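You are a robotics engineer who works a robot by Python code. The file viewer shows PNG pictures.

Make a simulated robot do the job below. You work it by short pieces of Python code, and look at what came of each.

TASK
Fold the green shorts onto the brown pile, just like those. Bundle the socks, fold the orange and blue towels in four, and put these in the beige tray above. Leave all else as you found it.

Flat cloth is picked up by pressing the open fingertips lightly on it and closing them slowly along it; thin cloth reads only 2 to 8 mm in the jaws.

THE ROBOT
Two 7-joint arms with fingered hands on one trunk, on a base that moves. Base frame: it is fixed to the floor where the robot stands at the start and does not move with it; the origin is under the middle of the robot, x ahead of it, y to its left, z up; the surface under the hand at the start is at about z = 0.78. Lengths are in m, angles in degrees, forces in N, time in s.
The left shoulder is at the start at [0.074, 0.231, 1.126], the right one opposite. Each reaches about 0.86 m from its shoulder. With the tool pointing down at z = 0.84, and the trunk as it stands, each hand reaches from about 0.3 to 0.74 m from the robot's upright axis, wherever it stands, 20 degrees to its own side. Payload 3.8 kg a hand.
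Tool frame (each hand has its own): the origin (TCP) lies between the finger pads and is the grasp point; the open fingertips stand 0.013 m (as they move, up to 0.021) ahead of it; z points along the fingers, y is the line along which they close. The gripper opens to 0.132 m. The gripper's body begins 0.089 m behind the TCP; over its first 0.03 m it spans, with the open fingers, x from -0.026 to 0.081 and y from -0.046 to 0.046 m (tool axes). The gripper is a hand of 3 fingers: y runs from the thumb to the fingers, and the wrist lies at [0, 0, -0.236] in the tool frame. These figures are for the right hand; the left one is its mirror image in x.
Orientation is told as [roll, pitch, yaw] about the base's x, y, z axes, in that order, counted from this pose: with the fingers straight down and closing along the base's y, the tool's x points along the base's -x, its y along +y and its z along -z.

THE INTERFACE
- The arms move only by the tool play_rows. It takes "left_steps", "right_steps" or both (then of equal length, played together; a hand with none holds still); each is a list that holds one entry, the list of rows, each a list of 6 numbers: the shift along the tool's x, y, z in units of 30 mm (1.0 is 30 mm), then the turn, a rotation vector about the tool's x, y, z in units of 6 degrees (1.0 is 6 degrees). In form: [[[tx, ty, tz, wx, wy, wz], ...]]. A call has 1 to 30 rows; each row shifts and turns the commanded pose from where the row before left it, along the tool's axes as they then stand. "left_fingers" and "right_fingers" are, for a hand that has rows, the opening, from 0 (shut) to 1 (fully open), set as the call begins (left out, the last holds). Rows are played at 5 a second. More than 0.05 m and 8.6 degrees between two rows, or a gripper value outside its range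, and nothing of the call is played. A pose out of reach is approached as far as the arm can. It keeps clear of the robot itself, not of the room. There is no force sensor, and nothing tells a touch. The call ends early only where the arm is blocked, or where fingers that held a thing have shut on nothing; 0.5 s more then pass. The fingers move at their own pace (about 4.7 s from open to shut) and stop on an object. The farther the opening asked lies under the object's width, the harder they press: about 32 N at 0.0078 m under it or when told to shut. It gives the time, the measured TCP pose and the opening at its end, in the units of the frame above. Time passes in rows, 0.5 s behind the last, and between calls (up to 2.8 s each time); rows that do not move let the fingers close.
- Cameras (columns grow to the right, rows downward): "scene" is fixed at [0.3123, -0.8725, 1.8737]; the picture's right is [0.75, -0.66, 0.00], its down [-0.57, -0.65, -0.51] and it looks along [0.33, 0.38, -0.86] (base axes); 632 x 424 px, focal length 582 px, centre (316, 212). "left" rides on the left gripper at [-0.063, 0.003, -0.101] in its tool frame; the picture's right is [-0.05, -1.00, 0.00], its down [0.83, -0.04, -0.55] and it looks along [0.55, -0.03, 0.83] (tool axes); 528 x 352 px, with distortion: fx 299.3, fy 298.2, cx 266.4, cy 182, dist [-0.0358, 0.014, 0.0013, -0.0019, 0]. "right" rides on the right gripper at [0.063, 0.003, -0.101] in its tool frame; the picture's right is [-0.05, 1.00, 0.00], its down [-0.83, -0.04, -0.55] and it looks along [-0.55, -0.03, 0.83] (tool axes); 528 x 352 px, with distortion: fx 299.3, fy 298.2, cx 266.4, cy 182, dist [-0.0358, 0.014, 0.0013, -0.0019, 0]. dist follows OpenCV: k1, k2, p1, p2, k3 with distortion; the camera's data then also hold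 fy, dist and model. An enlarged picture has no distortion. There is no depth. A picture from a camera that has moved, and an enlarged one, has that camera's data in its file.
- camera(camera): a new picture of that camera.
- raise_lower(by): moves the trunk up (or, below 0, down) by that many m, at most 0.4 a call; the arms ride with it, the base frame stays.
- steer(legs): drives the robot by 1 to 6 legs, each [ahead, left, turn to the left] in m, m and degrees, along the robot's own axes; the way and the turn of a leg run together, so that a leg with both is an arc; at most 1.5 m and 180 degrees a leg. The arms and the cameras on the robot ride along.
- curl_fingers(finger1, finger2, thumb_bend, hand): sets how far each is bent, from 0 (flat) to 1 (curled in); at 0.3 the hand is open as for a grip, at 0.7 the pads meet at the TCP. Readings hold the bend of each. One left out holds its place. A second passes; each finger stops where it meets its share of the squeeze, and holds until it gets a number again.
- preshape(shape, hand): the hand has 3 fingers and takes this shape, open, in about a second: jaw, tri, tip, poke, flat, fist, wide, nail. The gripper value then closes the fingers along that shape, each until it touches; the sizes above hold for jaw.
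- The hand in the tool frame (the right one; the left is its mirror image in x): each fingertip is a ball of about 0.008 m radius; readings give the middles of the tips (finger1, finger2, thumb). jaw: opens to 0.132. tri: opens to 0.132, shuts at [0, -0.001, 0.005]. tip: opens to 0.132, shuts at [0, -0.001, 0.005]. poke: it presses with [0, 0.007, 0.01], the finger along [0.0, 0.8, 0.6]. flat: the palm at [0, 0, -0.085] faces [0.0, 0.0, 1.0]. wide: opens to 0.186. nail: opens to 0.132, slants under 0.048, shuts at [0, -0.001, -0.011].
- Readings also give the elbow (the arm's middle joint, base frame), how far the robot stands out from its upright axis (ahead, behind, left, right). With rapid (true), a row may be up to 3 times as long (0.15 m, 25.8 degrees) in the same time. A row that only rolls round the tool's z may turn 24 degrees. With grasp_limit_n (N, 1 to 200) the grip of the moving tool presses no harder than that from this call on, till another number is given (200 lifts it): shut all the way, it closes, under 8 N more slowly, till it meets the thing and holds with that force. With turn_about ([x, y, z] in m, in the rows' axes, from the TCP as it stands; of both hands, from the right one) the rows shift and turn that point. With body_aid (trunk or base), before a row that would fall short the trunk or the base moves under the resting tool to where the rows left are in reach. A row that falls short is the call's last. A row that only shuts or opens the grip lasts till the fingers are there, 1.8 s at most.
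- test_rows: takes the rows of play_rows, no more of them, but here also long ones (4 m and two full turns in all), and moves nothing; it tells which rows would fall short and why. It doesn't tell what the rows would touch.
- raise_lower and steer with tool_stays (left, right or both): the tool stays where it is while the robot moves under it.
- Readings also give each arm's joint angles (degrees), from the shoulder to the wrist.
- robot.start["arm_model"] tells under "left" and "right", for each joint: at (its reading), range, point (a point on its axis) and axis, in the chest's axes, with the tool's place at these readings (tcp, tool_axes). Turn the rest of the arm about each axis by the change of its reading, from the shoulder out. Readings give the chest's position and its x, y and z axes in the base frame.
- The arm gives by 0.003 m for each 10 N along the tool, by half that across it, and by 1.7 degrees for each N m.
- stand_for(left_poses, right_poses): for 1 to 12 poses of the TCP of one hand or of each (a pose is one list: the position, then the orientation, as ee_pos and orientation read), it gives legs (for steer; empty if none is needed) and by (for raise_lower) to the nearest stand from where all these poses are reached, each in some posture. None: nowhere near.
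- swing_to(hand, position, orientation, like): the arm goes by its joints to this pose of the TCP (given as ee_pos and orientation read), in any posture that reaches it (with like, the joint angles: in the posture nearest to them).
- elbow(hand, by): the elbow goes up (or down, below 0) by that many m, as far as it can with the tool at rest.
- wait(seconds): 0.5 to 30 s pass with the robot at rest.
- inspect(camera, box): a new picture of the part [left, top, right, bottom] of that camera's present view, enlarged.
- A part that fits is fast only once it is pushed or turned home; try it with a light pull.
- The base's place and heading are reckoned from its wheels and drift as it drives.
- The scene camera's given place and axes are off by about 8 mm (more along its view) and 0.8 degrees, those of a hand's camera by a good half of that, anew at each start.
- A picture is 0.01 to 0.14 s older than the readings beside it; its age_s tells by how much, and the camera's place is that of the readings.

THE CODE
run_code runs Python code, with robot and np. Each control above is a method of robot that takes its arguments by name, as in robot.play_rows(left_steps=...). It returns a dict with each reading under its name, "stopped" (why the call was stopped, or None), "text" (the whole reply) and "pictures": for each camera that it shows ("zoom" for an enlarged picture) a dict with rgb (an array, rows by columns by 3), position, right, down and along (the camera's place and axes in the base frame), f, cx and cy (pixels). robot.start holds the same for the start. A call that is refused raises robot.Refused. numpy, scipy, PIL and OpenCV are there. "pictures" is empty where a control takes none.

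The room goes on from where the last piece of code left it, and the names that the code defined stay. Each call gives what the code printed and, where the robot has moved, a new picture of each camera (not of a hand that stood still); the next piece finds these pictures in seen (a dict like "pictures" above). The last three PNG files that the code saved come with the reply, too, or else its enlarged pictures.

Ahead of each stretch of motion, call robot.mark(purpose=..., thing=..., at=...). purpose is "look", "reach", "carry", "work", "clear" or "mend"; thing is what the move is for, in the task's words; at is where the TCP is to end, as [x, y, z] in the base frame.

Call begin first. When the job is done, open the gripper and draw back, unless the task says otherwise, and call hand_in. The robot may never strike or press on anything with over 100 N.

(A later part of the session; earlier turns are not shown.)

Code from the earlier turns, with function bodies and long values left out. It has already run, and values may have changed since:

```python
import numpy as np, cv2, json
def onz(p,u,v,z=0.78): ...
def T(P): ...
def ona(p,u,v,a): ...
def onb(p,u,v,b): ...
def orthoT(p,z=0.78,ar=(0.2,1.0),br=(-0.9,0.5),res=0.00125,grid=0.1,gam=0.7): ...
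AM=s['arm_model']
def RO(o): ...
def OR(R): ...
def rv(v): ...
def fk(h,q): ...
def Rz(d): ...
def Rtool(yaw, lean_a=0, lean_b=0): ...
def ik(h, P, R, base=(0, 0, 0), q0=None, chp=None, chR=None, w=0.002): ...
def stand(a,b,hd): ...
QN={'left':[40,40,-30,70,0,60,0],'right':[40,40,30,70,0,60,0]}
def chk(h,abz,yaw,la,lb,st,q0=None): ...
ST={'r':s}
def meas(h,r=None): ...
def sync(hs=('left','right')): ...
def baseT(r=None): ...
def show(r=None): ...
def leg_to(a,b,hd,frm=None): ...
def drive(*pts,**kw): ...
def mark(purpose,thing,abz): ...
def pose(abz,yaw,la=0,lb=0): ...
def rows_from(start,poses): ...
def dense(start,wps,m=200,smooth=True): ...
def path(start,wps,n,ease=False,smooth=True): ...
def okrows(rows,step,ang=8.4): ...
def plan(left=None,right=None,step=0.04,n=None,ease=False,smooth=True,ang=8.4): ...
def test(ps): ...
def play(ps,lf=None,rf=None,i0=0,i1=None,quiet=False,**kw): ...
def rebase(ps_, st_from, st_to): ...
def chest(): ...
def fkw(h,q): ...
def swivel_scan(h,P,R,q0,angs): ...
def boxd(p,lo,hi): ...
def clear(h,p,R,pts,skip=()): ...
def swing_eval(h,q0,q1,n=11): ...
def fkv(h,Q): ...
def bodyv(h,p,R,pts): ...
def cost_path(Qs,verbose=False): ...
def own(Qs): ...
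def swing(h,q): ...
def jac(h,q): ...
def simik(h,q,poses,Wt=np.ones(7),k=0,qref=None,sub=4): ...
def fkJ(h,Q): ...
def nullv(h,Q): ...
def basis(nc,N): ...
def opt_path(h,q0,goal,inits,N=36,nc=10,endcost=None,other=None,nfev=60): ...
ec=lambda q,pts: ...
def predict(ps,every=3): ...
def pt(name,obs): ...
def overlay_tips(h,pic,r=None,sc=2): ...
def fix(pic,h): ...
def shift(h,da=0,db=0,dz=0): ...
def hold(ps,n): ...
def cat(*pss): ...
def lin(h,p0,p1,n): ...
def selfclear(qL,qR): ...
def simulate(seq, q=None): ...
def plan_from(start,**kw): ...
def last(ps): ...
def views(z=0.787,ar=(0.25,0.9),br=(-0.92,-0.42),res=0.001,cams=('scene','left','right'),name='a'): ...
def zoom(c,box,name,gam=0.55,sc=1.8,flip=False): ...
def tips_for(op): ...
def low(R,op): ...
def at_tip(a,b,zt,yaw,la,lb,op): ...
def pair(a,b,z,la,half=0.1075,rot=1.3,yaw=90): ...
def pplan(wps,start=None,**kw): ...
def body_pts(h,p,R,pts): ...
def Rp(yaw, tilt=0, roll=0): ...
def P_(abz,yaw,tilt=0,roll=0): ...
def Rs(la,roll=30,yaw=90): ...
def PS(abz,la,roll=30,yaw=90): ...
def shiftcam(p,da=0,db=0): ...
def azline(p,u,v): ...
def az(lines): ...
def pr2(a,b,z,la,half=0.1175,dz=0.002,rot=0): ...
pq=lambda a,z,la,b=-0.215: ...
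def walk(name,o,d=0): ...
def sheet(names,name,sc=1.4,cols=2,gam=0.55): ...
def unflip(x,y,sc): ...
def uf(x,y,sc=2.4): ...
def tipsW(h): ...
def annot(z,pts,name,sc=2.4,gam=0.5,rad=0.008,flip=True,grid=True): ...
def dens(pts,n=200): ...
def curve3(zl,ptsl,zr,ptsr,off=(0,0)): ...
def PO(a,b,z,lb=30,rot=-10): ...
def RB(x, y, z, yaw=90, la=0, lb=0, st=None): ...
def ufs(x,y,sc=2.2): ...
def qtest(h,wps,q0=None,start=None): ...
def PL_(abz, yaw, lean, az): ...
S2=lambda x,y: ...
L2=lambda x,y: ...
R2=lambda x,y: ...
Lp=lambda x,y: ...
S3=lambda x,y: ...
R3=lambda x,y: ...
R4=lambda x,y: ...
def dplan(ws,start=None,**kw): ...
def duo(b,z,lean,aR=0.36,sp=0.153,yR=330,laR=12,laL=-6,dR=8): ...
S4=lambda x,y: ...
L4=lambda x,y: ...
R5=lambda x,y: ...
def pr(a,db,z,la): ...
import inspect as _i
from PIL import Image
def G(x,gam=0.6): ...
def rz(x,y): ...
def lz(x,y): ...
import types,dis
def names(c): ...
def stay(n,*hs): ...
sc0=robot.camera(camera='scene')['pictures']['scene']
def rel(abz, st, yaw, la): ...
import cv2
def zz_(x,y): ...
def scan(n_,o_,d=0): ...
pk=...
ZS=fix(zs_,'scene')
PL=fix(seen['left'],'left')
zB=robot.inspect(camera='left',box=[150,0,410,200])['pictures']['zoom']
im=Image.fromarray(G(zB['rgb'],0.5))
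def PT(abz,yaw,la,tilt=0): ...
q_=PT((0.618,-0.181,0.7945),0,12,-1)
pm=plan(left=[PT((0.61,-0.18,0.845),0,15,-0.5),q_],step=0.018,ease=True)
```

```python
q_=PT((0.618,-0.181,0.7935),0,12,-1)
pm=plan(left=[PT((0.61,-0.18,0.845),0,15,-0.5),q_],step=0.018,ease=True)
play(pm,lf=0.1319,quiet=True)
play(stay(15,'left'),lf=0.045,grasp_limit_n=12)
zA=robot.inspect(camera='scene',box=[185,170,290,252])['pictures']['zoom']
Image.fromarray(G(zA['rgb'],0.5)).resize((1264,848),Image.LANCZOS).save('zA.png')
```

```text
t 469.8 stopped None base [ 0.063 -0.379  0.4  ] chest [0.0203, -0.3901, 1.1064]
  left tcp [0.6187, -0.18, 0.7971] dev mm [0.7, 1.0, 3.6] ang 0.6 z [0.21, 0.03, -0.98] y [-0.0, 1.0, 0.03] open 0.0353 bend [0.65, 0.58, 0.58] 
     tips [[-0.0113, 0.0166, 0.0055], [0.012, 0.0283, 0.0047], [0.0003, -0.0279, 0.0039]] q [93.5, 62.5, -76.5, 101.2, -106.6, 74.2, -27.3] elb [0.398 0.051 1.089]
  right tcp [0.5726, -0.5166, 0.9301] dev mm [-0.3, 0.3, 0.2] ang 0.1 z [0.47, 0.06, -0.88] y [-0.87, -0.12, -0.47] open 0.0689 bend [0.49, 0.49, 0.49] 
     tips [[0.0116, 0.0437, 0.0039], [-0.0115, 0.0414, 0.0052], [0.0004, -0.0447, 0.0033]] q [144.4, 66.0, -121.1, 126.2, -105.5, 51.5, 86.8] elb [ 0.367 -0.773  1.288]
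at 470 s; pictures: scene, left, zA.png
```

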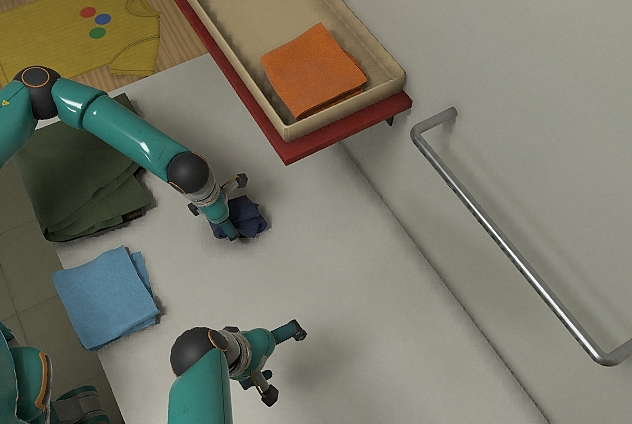

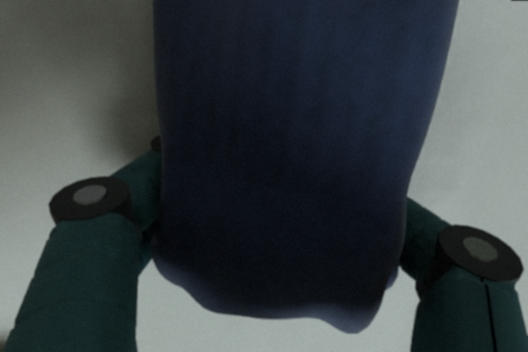

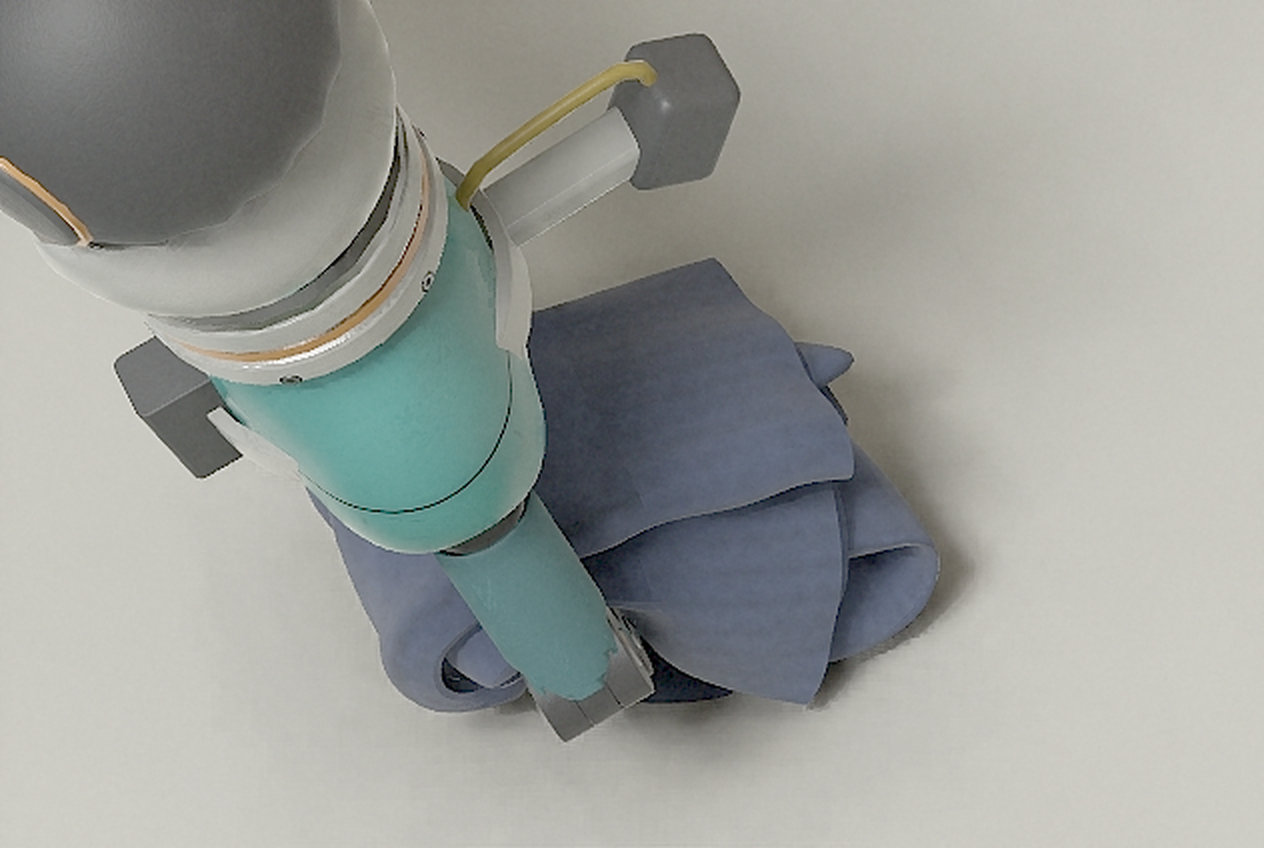

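```python
mark('carry','socks',(0.82,0.14,1.15))
pq=plan(left=[PT((0.612,-0.181,0.87),0,14,0)],step=0.015,ease=True)
play(cat(stay(3,'left'),pq),lf=0.025)
zA=robot.inspect(camera='scene',box=[175,150,295,245])['pictures']['zoom']
Image.fromarray(G(zA['rgb'],0.5)).resize((1264,848),Image.LANCZOS).save('zA.png')
zB=robot.inspect(camera='right',box=[190,240,350,352])['pictures']['zoom']
im=Image.fromarray(G(zB['rgb'],0.5)[::-1,::-1]); im.resize((im.width*2,im.height*2),Image.LANCZOS).save('zB.png')
```

```text
t 472.8 stopped None base [ 0.063 -0.379  0.4  ] chest [0.0213, -0.3901, 1.1055]
  left tcp [0.6127, -0.1812, 0.8695] dev mm [0.7, -0.2, -0.5] ang 0.1 z [0.24, 0.0, -0.97] y [-0.0, 1.0, 0.0] open 0.0189 bend [0.68, 0.62, 0.63] 
     tips [[-0.0123, 0.0115, 0.0063], [0.0124, 0.0215, 0.0066], [-0.0005, -0.0218, 0.0037]] q [99.6, 67.9, -73.6, 106.9, -100.7, 78.1, -26.7] elb [0.389 0.065 1.127]
  right tcp [0.5731, -0.5166, 0.93] dev mm [0.3, 0.3, 0.1] ang 0.0 z [0.47, 0.06, -0.88] y [-0.87, -0.12, -0.47] open 0.0689 bend [0.49, 0.49, 0.49] 
     tips [[0.0116, 0.0437, 0.0039], [-0.0115, 0.0414, 0.0052], [0.0004, -0.0447, 0.0033]] q [144.6, 66.1, -121.0, 126.3, -105.4, 51.6, 86.7] elb [ 0.368 -0.774  1.287]
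at 473 s; pictures: scene, left, zA.png, zB.png
```

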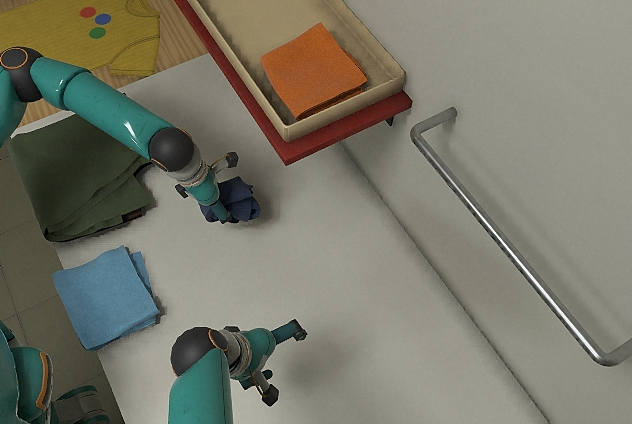

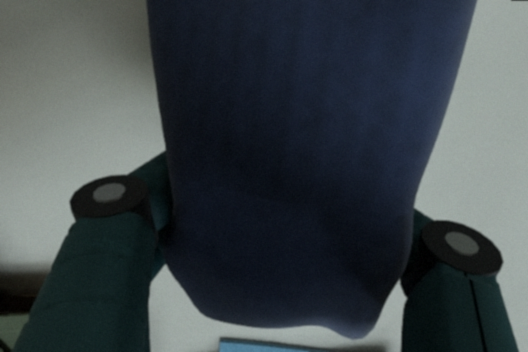

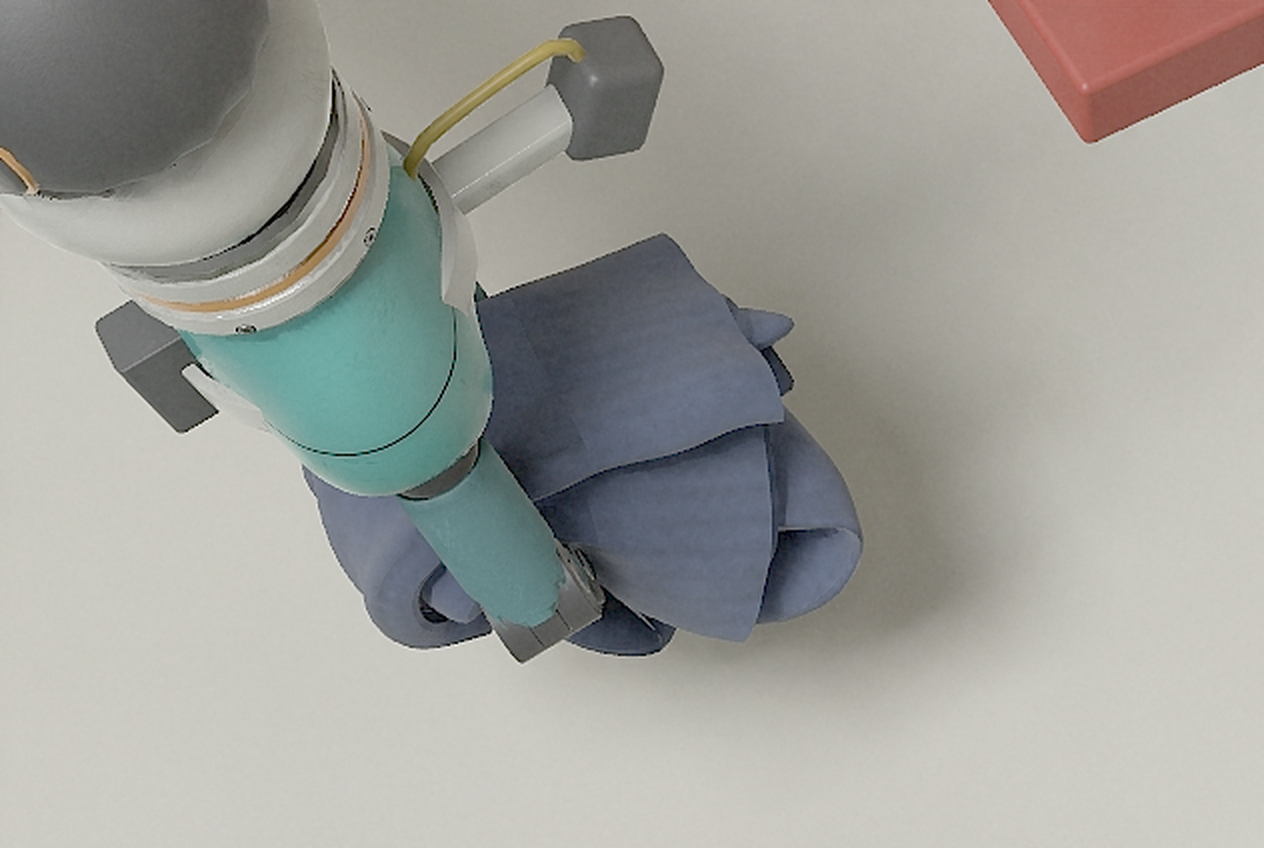

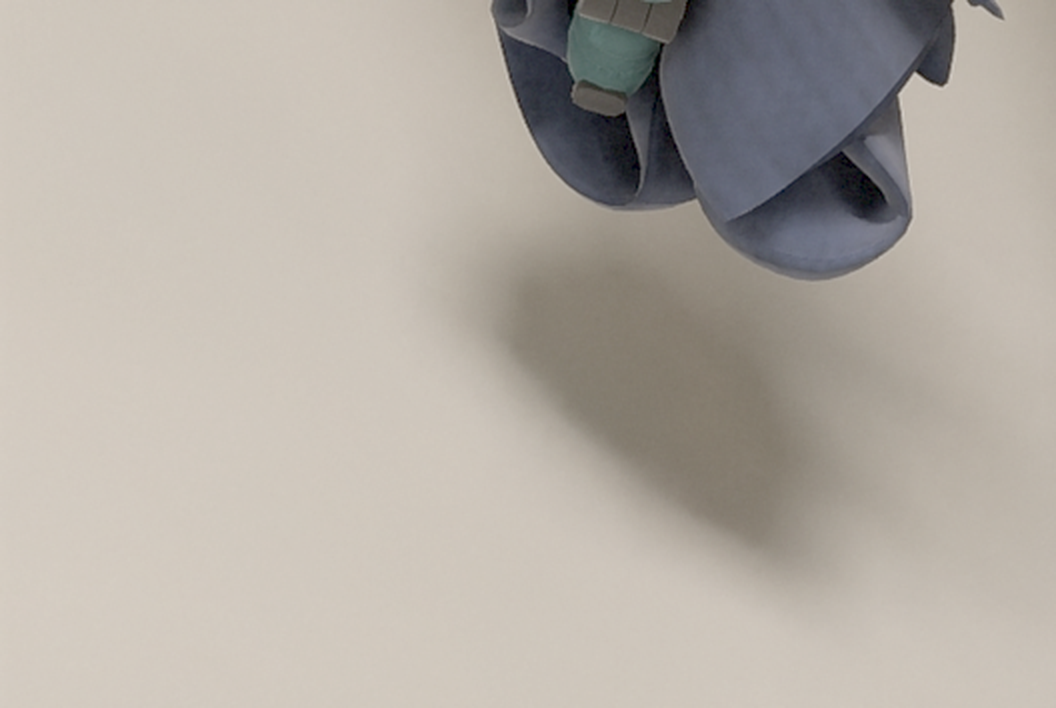

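```python
ZB=fix(zB,'right'); Hh,Ww=zB['rgb'].shape[:2]
for (x,y) in ((630,208),(815,278)):
    print([np.round(T(onb(ZB,Ww-1-x/2,Hh-1-y/2,bb)),3).tolist() for bb in (-0.2,-0.22)])
cur=baseT(); stS=(0.07,-0.21,0)
ps1=plan(left=[RB(0.525,0.22,1.0,0,18,0,cur),RB(0.525,0.28,1.16,0,27,0,cur),rel((0.645,0.12,1.255),stS,0,38)],step=0.035,ease=True)
ps2=plan_from({'left':pose((0.645,0.12,1.255),0,38)},left=[pose((0.76,0.125,1.25),0,44),pose((0.808,0.13,1.215),0,44),pose((0.815,0.13,1.165),0,38)],step=0.025,ease=True)
print(len(ps1['left']),len(ps2['left']))
simulate([('rows',ps1),('ride',stS),('rows',ps2)]); test(ps1)
```

```text
[[0.622, -0.2, 0.835], [0.617, -0.22, 0.845]]
[[0.665, -0.2, 0.842], [0.658, -0.22, 0.851]]
16 13
rows left 16 q [129.  84. -57.  89. -92.  98. -55.] err 0.000 lim [ 41.  60.  74.  30.  64.  16. 117.] {'shelf': 0.059, 'rail': 0.282, 'wall': 0.265, 'table': 0.092, 'lwall': 0.96, 'shelf2': 0.296} elb [0.311 0.097 1.249]
rows right 16 q [ 145.   66. -121.  126. -105.   52.   87.] err 0.000 lim [25. 81. 26. 18. 59. 63. 85.] {'shelf': 0.236, 'rail': 0.246, 'wall': 0.324, 'table': 0.137, 'lwall': 1.595, 'shelf2': 0.792} elb [ 0.367 -0.774  1.287]
   self (0.241, [0.173, 0.157]) hand dist max 0.576
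ride -> {'left': array([0.645, 0.12 , 1.255]), 'right': array([ 0.579, -0.351,  0.93 ])}
rows left 13 q [ 121.   64.  -63.   54. -101.   80.  -73.] err 0.000 lim [42. 64. 84. 52. 62. 18. 99.] {'shelf': -0.013, 'rail': 0.473, 'wall': 0.102, 'table': 0.31, 'lwall': 0.807, 'shelf2': 0.108} elb [0.409 0.19  1.218]
rows right 13 q [ 145.   66. -121.  126. -105.   52.   87.] err 0.000 lim [25. 81. 26. 18. 59. 63. 85.] {'shelf': 0.135, 'rail': 0.245, 'wall': 0.318, 'table': 0.137, 'lwall': 1.429, 'shelf2': 0.629} elb [ 0.371 -0.607  1.287]
   self (0.4, [0.16, 0.157]) hand dist max 0.607
16 rows: every row is in reach
left fingertips at the last pose, as now bent (base frame): [[0.631, -0.157, 1.257], [0.613, -0.144, 1.243], [0.614, -0.187, 1.251]]
at 473 s; pictures: scene
```

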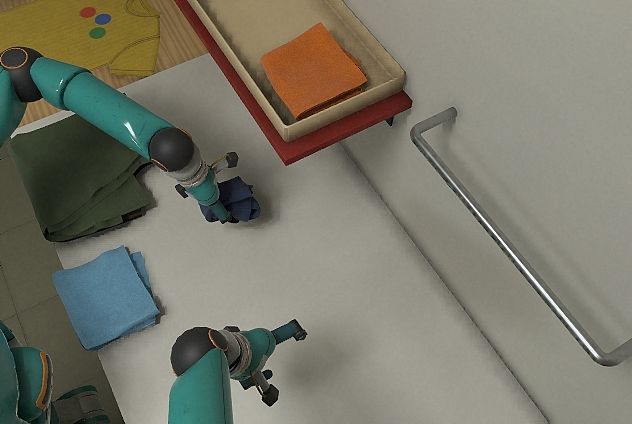

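```python
ps1=plan(left=[RB(0.525,0.215,1.0,0,18,0,cur),RB(0.53,0.255,1.17,0,28,0,cur),rel((0.685,0.085,1.258),stS,0,40)],step=0.035,ease=True)
simulate([('rows',ps1),('ride',stS)])
for p in ps1['left'][-8:]: print(np.round(T(p[0]),3),end=' ')
play(ps1,quiet=True)
drive(stS)
```

```text
rows left 17 q [130.  77. -59.  83. -96.  95. -54.] err 0.000 lim [ 40.  65.  74.  30.  64.  15. 118.] {'shelf': 0.059, 'rail': 0.282, 'wall': 0.241, 'table': 0.091, 'lwall': 0.974, 'shelf2': 0.323} elb [0.342 0.069 1.255]
rows right 17 q [ 145.   66. -121.  126. -105.   52.   87.] err 0.000 lim [25. 81. 26. 18. 59. 63. 85.] {'shelf': 0.236, 'rail': 0.246, 'wall': 0.324, 'table': 0.137, 'lwall': 1.595, 'shelf2': 0.792} elb [ 0.367 -0.774  1.287]
   self (0.241, [0.171, 0.157]) hand dist max 0.556
ride -> {'left': array([0.685, 0.085, 1.258]), 'right': array([ 0.579, -0.351,  0.93 ])}
[ 0.589 -0.131  1.135] [ 0.591 -0.123  1.163] [ 0.596 -0.115  1.186] [ 0.609 -0.106  1.207] [ 0.627 -0.099  1.224] [ 0.646 -0.091  1.238] [ 0.662 -0.085  1.25 ] [ 0.676 -0.08   1.258] [[0.007373471199968113, 0.16918029535629076, -0.40000000000000036]]
t 483.5 stopped None base [ 0.072 -0.21  -0.4  ] chest [0.0593, -0.2282, 1.1058]
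  left tcp [0.6844, 0.0837, 1.2576] dev mm [0.0, 0.0, 0.0] ang 0.0 z [0.64, -0.0, -0.77] y [0.0, 1.0, -0.0] open 0.0189 bend [0.68, 0.62, 0.63] 
     tips [[-0.0123, 0.0115, 0.0063], [0.0127, 0.0206, 0.0051], [-0.0003, -0.0209, 0.0044]] q [129.0, 76.4, -58.0, 83.2, -96.5, 95.7, -54.2] elb [0.352 0.235 1.253]
  right tcp [0.5787, -0.3527, 0.9299] dev mm [0.0, 0.0, 0.0] ang 0.0 z [0.47, 0.06, -0.88] y [-0.87, -0.11, -0.47] open 0.0689 bend [0.49, 0.49, 0.49] 
     tips [[0.0116, 0.0437, 0.0039], [-0.0115, 0.0414, 0.0052], [0.0004, -0.0447, 0.0033]] q [144.5, 66.0, -121.1, 126.3, -105.4, 51.5, 86.8] elb [ 0.372 -0.608  1.287]
at 484 s; pictures: scene, right, left
```

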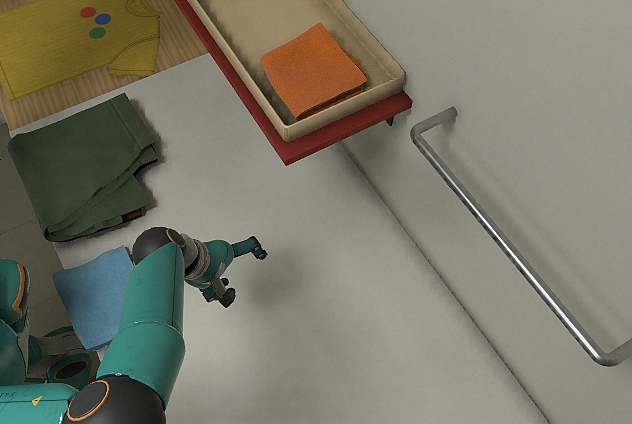

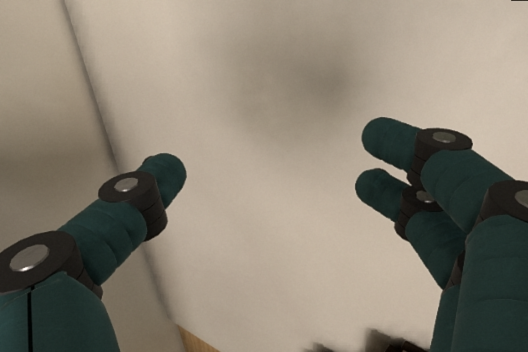

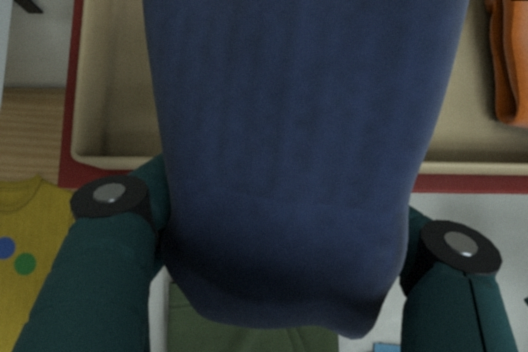

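```python
PL=fix(seen['left'],'left')
for nm,(u,v,z) in dict(outer_corner=(70,160,1.165),inner_rim_corner=(76,153,1.165),inner_rim_far=(88,2,1.165),floor_left=(103,100,1.126),front_rim_in_R=(500,163,1.165),front_rim_out_R=(500,175,1.165),front_rim_in_L=(130,157,1.165),orange_near_left=(497,120,1.14),orange_left_far=(486,5,1.135),shelf_front=(500,193,1.122),shelf_left=(60,180,1.122)).items():
    print(nm,T(onz(PL,u,v,z)))
Image.fromarray(G(seen['left']['rgb'],0.6)).resize((1320,880),Image.LANCZOS).save('l.png')
```

```text
outer_corner [0.703 0.22  1.165]
inner_rim_corner [0.708 0.216 1.165]
inner_rim_far [0.824 0.221 1.165]
floor_left [0.762 0.222 1.126]
front_rim_in_R [ 0.715 -0.093  1.165]
front_rim_out_R [ 0.706 -0.092  1.165]
front_rim_in_L [0.707 0.178 1.165]
orange_near_left [ 0.757 -0.113  1.14 ]
orange_left_far [ 0.868 -0.114  1.135]
shelf_front [ 0.697 -0.128  1.122]
shelf_left [0.692 0.253 1.122]
at 484 s; pictures: l.png
```

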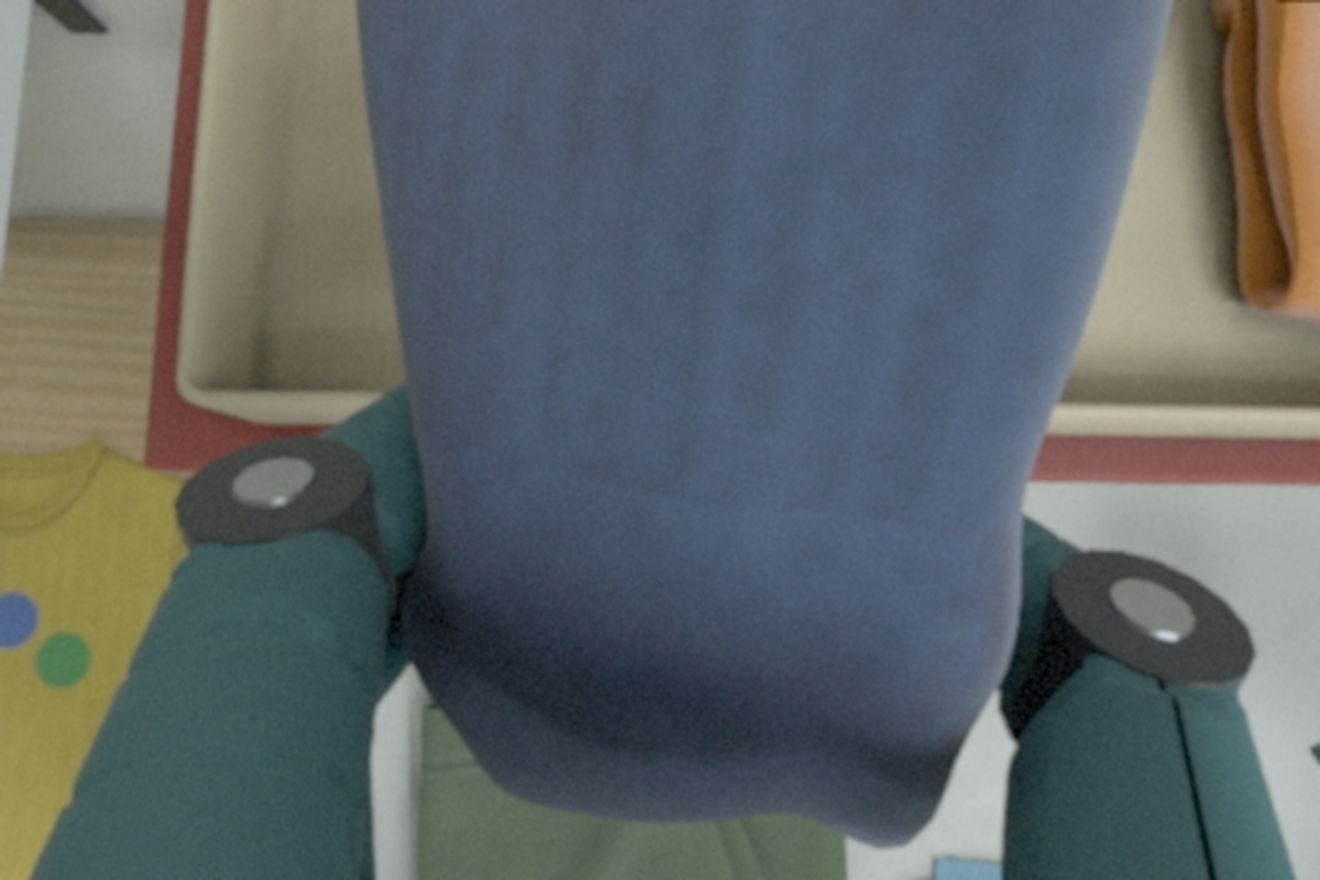

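```python
ps2=plan(left=[pose((0.755,0.122,1.243),0,39),pose((0.79,0.141,1.205),0,35),pose((0.795,0.143,1.150),0,31)],step=0.022,ease=True)
ps3=plan_from(last(ps2),left=[pose((0.783,0.139,1.19),0,33),pose((0.755,0.135,1.25),0,38)],step=0.02,ease=True)
print(len(ps2['left']),len(ps3['left']))
simulate([('rows',ps2),('rows',ps3)]); test(cat(ps2,ps3))
play(ps2)
```

```text
13 7
rows left 13 q [121.  64. -63.  50. -99.  87. -76.] err 0.000 lim [41. 71. 84. 46. 64. 20. 95.] {'shelf': -0.013, 'rail': 0.472, 'wall': 0.113, 'table': 0.311, 'lwall': 0.837, 'shelf2': 0.095} elb [0.409 0.185 1.219]
rows right 13 q [ 145.   66. -121.  126. -105.   52.   87.] err 0.000 lim [25. 81. 26. 18. 59. 63. 85.] {'shelf': 0.135, 'rail': 0.244, 'wall': 0.318, 'table': 0.137, 'lwall': 1.43, 'shelf2': 0.63} elb [ 0.372 -0.608  1.287]
   self (0.397, [0.157, 0.157]) hand dist max 0.605
rows left 7 q [ 129.   69.  -61.   58. -100.   91.  -72.] err 0.000 lim [41. 78. 84. 48. 64. 24. 96.] {'shelf': -0.013, 'rail': 0.486, 'wall': 0.117, 'table': 0.311, 'lwall': 0.867, 'shelf2': 0.096} elb [0.381 0.201 1.255]
rows right 7 q [ 145.   66. -121.  126. -105.   52.   87.] err 0.000 lim [25. 81. 26. 18. 59. 63. 85.] {'shelf': 0.135, 'rail': 0.244, 'wall': 0.318, 'table': 0.137, 'lwall': 1.43, 'shelf2': 0.63} elb [ 0.372 -0.608  1.287]
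   self (0.398, [0.159, 0.157]) hand dist max 0.609
20 rows: every row is in reach
left fingertips at the last pose, as now bent (base frame): [[0.782, -0.003, 1.252], [0.765, 0.011, 1.238], [0.765, -0.032, 1.247]]
t 488.0 stopped None base [ 0.072 -0.21  -0.4  ] chest [0.0591, -0.2278, 1.1059]
  left tcp [0.7944, 0.1431, 1.1502] dev mm [-0.6, 0.1, 0.2] ang 0.2 z [0.51, 0.0, -0.86] y [-0.0, 1.0, 0.0] open 0.0189 bend [0.68, 0.63, 0.63] 
     tips [[-0.0123, 0.0115, 0.0063], [0.0123, 0.0204, 0.0048], [-0.0003, -0.0209, 0.0044]] q [121.3, 63.3, -62.1, 49.6, -99.1, 87.1, -76.4] elb [0.409 0.184 1.219]
  right tcp [0.5786, -0.3524, 0.9301] dev mm [-0.2, 0.3, 0.2] ang 0.1 z [0.47, 0.06, -0.88] y [-0.87, -0.11, -0.47] open 0.0689 bend [0.49, 0.49, 0.49] 
     tips [[0.0116, 0.0437, 0.0039], [-0.0115, 0.0414, 0.0052], [0.0004, -0.0447, 0.0033]] q [144.5, 66.0, -121.1, 126.3, -105.5, 51.5, 86.8] elb [ 0.372 -0.608  1.287]
at 488 s; pictures: scene, left
```

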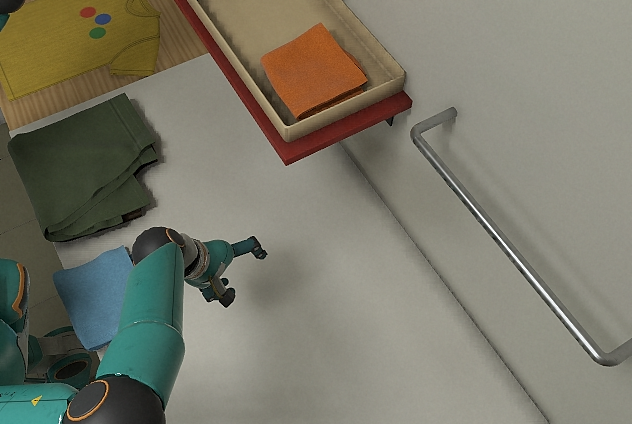

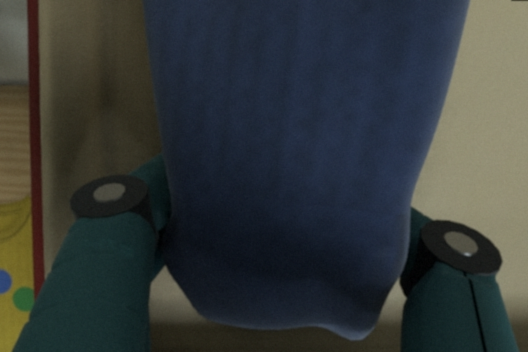

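```python
PL=fix(seen['left'],'left')
print(T(onz(PL,42,150,1.165)),T(onz(PL,108,110,1.126)))
mark('clear','socks',(0.755,0.135,1.25))
play(stay(14,'left'),lf=0.102)
```

```text
[0.802 0.222 1.165] [0.823 0.219 1.126]
t 491.9 stopped None base [ 0.072 -0.21  -0.4  ] chest [0.0594, -0.2278, 1.1058]
  left tcp [0.7945, 0.1436, 1.1496] dev mm [-0.5, 0.6, -0.4] ang 0.2 z [0.51, 0.0, -0.86] y [-0.0, 1.0, 0.0] open 0.1022 bend [0.39, 0.39, 0.39] 
     tips [[-0.0125, 0.059, 0.0046], [0.0131, 0.0589, 0.0052], [0.0002, -0.0601, 0.0032]] q [121.3, 63.4, -62.1, 49.6, -99.0, 87.0, -76.4] elb [0.409 0.184 1.219]
  right tcp [0.5787, -0.3522, 0.93] dev mm [0.0, 0.4, 0.1] ang 0.0 z [0.47, 0.06, -0.88] y [-0.87, -0.11, -0.47] open 0.0689 bend [0.49, 0.49, 0.49] 
     tips [[0.0116, 0.0437, 0.0039], [-0.0115, 0.0414, 0.0052], [0.0004, -0.0447, 0.0033]] q [144.6, 66.0, -121.1, 126.3, -105.4, 51.5, 86.8] elb [ 0.372 -0.608  1.287]
at 492 s; pictures: scene, left
```

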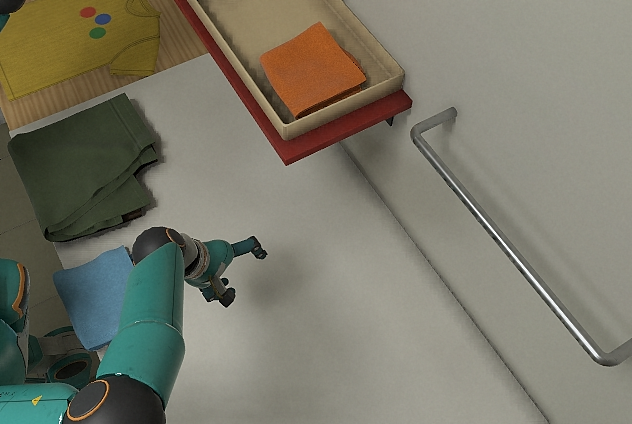

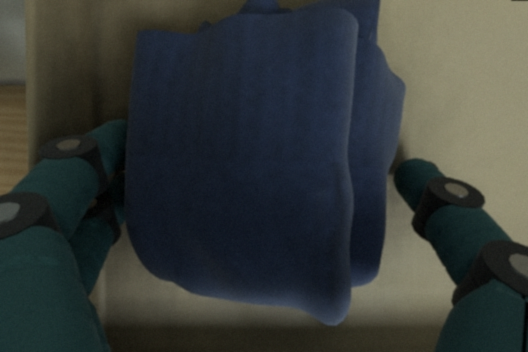

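```python
PL=fix(seen['left'],'left')
a0=cv2.cvtColor(sc0['rgb'],cv2.COLOR_RGB2GRAY).astype(np.float32); a1=cv2.cvtColor(seen['scene']['rgb'],cv2.COLOR_RGB2GRAY).astype(np.float32)
for (x0,y0,x1,y1) in ((272,120,300,146),(392,62,412,92)):
    tpl=cv2.resize(a0[y0:y1,x0:x1],None,fx=4,fy=4); reg=cv2.resize(a1[y0-6:y1+6,x0-6:x1+6],None,fx=4,fy=4)
    m=cv2.matchTemplate(reg,tpl,cv2.TM_CCOEFF_NORMED); j=np.unravel_index(m.argmax(),m.shape); print('shift px',(j[1]-24)/4,(j[0]-24)/4,m.max())
ps3=plan(left=[pose((0.789,0.139,1.175),0,32),pose((0.775,0.137,1.215),0,35),pose((0.755,0.135,1.25),0,38)],step=0.018,ease=True)
play(ps3)
```

```text
shift px -1.0 -1.25 0.9532528
shift px -1.25 -1.5 0.9727234
t 494.0 stopped None base [ 0.072 -0.21  -0.4  ] chest [0.0595, -0.2278, 1.1058]
  left tcp [0.7542, 0.1359, 1.2494] dev mm [-0.8, 0.9, -0.6] ang 0.3 z [0.61, -0.0, -0.79] y [-0.0, 1.0, -0.0] open 0.1022 bend [0.39, 0.39, 0.39] 
     tips [[-0.0125, 0.059, 0.0046], [0.0131, 0.0589, 0.0052], [0.0002, -0.0601, 0.0032]] q [129.1, 68.6, -59.8, 58.0, -100.0, 92.0, -71.8] elb [0.382 0.201 1.254]
  right tcp [0.5789, -0.3523, 0.9299] dev mm [0.1, 0.3, 0.0] ang 0.0 z [0.47, 0.06, -0.88] y [-0.87, -0.11, -0.47] open 0.0689 bend [0.49, 0.49, 0.49] 
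     tips [[0.0116, 0.0437, 0.0039], [-0.0115, 0.0414, 0.0052], [0.0004, -0.0447, 0.0033]] q [144.5, 66.0, -121.1, 126.3, -105.4, 51.5, 86.8] elb [ 0.372 -0.608  1.287]
at 494 s; pictures: scene, left
```

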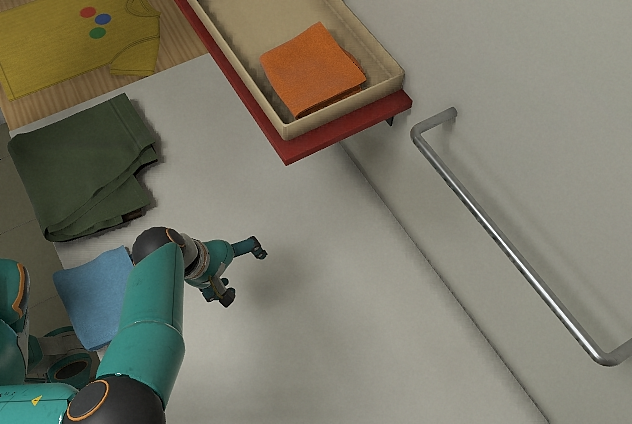

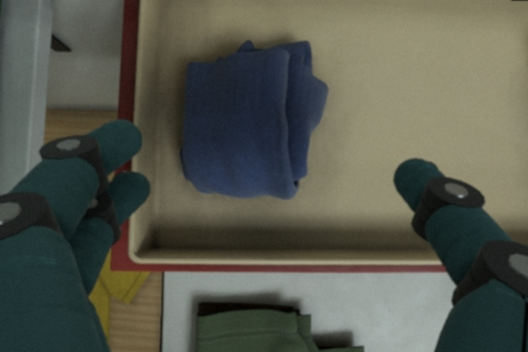

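```python
PL=fix(seen['left'],'left')
for nm,(u,v,z) in dict(cuff=(328,90,1.131),near_right=(308,175,1.145),near_left=(185,178,1.15),far_left=(188,64,1.15),far_right=(309,42,1.135),near=(240,195,1.155),front_rim_in=(350,252,1.165),left_rim_in=(137,240,1.165)).items(): print(nm,T(onz(PL,u,v,z)))
zB=robot.inspect(camera='left',box=[130,15,380,215])['pictures']['zoom']
im=Image.fromarray(G(zB['rgb'],0.5)); im.resize((im.width*2,im.height*2),Image.LANCZOS).save('zB.png')
SC=fix(sc0,'scene')
print([ (k,np.round(T(onz(SC,u,v,z)),3)) for k,(u,v,z) in dict(nl=(52,273,0.785),fl=(123,246,0.795),nr=(88,350,0.785),fr=(158,314,0.79)).items()])
```

```text
cuff [0.839 0.085 1.131]
near_right [0.767 0.102 1.145]
near_left [0.76  0.192 1.15 ]
far_left [0.846 0.195 1.15 ]
far_right [0.878 0.103 1.135]
near [0.749 0.152 1.155]
front_rim_in [0.714 0.075 1.165]
left_rim_in [0.716 0.218 1.165]
[('nl', array([ 0.258, -0.098,  0.785])), ('fl', array([ 0.406, -0.119,  0.795])), ('nr', array([ 0.268, -0.289,  0.785])), ('fr', array([ 0.411, -0.292,  0.79 ]))]
at 494 s; pictures: zB.png
```

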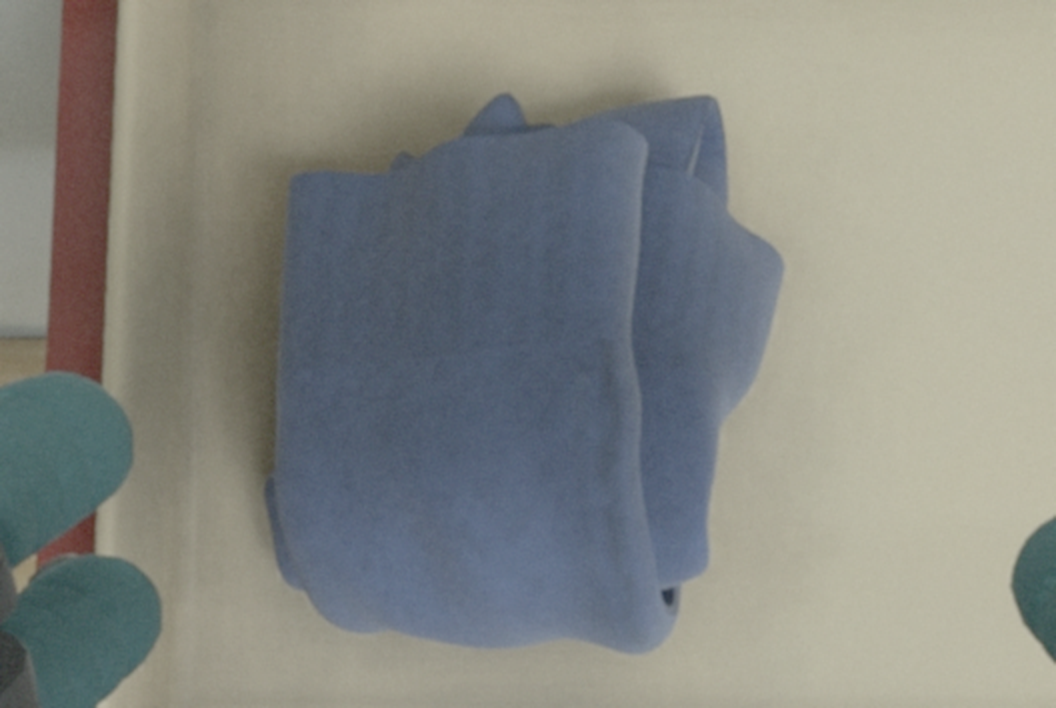

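```python
import dis
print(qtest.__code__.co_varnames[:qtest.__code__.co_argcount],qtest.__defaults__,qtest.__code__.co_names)
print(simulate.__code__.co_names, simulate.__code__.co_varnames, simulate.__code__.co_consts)
print(QN if isinstance(QN,dict) else QN)
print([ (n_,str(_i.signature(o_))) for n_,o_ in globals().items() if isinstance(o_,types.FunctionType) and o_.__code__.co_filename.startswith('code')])
```

```text
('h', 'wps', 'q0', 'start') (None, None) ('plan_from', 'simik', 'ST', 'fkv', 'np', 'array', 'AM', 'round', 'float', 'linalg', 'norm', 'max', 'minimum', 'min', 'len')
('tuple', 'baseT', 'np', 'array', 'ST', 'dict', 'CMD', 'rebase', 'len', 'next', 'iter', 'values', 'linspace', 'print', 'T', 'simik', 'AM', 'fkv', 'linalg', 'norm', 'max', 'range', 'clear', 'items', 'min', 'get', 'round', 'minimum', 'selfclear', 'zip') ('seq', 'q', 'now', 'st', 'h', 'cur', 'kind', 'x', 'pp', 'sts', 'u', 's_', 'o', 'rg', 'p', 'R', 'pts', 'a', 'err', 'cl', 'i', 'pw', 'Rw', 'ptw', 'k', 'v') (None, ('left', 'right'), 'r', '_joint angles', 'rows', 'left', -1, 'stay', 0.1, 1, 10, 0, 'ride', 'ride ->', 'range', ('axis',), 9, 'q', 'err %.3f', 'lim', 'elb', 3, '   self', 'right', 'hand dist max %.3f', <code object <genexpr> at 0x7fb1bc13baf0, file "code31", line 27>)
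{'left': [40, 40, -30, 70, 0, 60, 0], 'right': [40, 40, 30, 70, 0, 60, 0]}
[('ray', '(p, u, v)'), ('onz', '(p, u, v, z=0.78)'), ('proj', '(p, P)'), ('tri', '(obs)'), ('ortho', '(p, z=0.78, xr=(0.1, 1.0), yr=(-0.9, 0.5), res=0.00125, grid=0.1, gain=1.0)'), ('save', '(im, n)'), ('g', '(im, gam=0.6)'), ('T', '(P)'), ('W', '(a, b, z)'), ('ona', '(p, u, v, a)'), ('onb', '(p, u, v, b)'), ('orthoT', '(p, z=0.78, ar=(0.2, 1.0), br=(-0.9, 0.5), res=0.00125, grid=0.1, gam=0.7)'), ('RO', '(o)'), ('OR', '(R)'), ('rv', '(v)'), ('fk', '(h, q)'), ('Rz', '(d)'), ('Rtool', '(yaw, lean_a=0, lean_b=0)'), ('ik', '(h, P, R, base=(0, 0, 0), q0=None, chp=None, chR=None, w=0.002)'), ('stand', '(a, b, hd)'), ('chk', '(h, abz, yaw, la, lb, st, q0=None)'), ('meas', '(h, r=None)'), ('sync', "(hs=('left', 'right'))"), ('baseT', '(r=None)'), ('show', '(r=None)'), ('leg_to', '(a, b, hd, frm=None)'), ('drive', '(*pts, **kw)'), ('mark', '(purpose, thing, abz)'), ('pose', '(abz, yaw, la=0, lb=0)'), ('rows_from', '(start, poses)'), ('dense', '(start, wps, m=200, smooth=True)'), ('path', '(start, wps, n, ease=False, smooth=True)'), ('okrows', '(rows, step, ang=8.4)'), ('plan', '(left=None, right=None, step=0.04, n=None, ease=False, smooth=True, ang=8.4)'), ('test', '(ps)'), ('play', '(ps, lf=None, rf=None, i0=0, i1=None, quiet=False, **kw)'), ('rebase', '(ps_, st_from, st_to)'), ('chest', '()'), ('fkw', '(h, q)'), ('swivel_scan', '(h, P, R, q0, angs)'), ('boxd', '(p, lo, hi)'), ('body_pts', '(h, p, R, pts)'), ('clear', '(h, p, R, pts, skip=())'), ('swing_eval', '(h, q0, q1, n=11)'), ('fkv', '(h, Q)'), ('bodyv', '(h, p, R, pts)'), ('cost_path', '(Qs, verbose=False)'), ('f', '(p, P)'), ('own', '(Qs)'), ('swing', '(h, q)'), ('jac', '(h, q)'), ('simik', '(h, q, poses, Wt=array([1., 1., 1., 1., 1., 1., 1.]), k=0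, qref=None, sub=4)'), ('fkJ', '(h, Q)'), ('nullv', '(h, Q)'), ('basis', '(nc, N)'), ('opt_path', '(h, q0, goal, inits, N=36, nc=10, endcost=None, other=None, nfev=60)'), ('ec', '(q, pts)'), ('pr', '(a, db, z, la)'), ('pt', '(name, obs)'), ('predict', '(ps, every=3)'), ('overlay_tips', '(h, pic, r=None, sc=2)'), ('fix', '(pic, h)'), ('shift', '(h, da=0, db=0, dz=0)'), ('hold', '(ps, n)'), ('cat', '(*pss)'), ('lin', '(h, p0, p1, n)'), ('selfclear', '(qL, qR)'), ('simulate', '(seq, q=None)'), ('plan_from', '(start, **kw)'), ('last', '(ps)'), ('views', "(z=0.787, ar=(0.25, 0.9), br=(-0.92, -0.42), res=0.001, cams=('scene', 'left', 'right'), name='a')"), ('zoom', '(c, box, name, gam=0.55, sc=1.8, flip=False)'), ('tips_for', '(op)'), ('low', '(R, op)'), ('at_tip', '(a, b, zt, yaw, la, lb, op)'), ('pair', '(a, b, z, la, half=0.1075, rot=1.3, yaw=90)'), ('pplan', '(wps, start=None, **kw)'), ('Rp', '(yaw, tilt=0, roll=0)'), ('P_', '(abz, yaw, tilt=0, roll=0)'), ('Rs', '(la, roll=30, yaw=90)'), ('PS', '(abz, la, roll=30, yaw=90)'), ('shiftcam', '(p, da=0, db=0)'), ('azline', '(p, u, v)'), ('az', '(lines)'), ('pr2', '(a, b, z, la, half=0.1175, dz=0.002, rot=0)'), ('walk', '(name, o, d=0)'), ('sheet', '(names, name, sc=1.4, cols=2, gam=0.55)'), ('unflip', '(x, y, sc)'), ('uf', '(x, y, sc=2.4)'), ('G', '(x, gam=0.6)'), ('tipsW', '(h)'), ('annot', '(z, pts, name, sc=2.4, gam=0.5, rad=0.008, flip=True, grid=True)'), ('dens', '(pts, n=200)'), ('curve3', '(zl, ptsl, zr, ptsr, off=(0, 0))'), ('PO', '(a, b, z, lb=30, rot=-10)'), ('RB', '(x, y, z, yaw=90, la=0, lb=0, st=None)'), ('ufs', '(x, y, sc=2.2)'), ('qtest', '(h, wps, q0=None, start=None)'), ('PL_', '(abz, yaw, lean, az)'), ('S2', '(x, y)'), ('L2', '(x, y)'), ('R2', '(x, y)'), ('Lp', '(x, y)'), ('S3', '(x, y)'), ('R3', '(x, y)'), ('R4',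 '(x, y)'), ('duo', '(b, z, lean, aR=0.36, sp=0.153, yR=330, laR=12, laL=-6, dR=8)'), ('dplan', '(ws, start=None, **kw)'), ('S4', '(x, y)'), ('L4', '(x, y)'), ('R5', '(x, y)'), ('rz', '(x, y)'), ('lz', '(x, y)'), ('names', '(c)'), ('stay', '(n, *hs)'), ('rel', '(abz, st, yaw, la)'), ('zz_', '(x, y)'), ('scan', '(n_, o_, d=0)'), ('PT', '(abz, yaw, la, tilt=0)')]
at 494 s; pictures: none, as the robot has not moved
```

```python
for (u,v) in ((100,380),(122,423),(46,262),(10,135)): print('edge',T(onz(SC,u,v,0.779)))
cur=baseT()
def margins(h,q):
    rg=np.array([j['range'] for j in AM[h]['joints']]) if 'joints' in AM[h] else np.array(AM[h]['range'])
    return np.minimum(q-rg[:,0],rg[:,1]-q)
print(type(AM['left']), list(AM['left'].keys()))
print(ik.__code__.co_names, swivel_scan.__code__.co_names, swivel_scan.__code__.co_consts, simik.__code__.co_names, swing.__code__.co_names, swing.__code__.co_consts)
qL=np.array(ST['r']['left_joint angles']); qR=np.array(ST['r']['right_joint angles'])
o=fkv('left',qL[None]); print([np.shape(x) for x in o])
```

```text
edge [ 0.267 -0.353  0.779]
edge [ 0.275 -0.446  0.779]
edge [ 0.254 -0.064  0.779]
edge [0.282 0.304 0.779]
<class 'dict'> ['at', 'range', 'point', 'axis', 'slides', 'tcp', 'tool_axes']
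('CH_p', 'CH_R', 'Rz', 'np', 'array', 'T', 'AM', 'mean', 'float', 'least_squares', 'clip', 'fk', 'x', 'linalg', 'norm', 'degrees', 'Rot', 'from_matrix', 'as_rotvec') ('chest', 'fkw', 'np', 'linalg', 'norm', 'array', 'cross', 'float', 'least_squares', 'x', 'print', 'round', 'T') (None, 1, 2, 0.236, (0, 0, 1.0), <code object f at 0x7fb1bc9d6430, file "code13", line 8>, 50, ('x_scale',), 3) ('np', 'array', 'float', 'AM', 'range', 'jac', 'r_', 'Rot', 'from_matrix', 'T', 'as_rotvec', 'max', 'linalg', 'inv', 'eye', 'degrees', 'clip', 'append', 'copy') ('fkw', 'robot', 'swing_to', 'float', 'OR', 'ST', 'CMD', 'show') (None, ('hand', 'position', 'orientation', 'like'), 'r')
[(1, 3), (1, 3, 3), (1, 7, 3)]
at 494 s; pictures: none, as the robot has not moved
```

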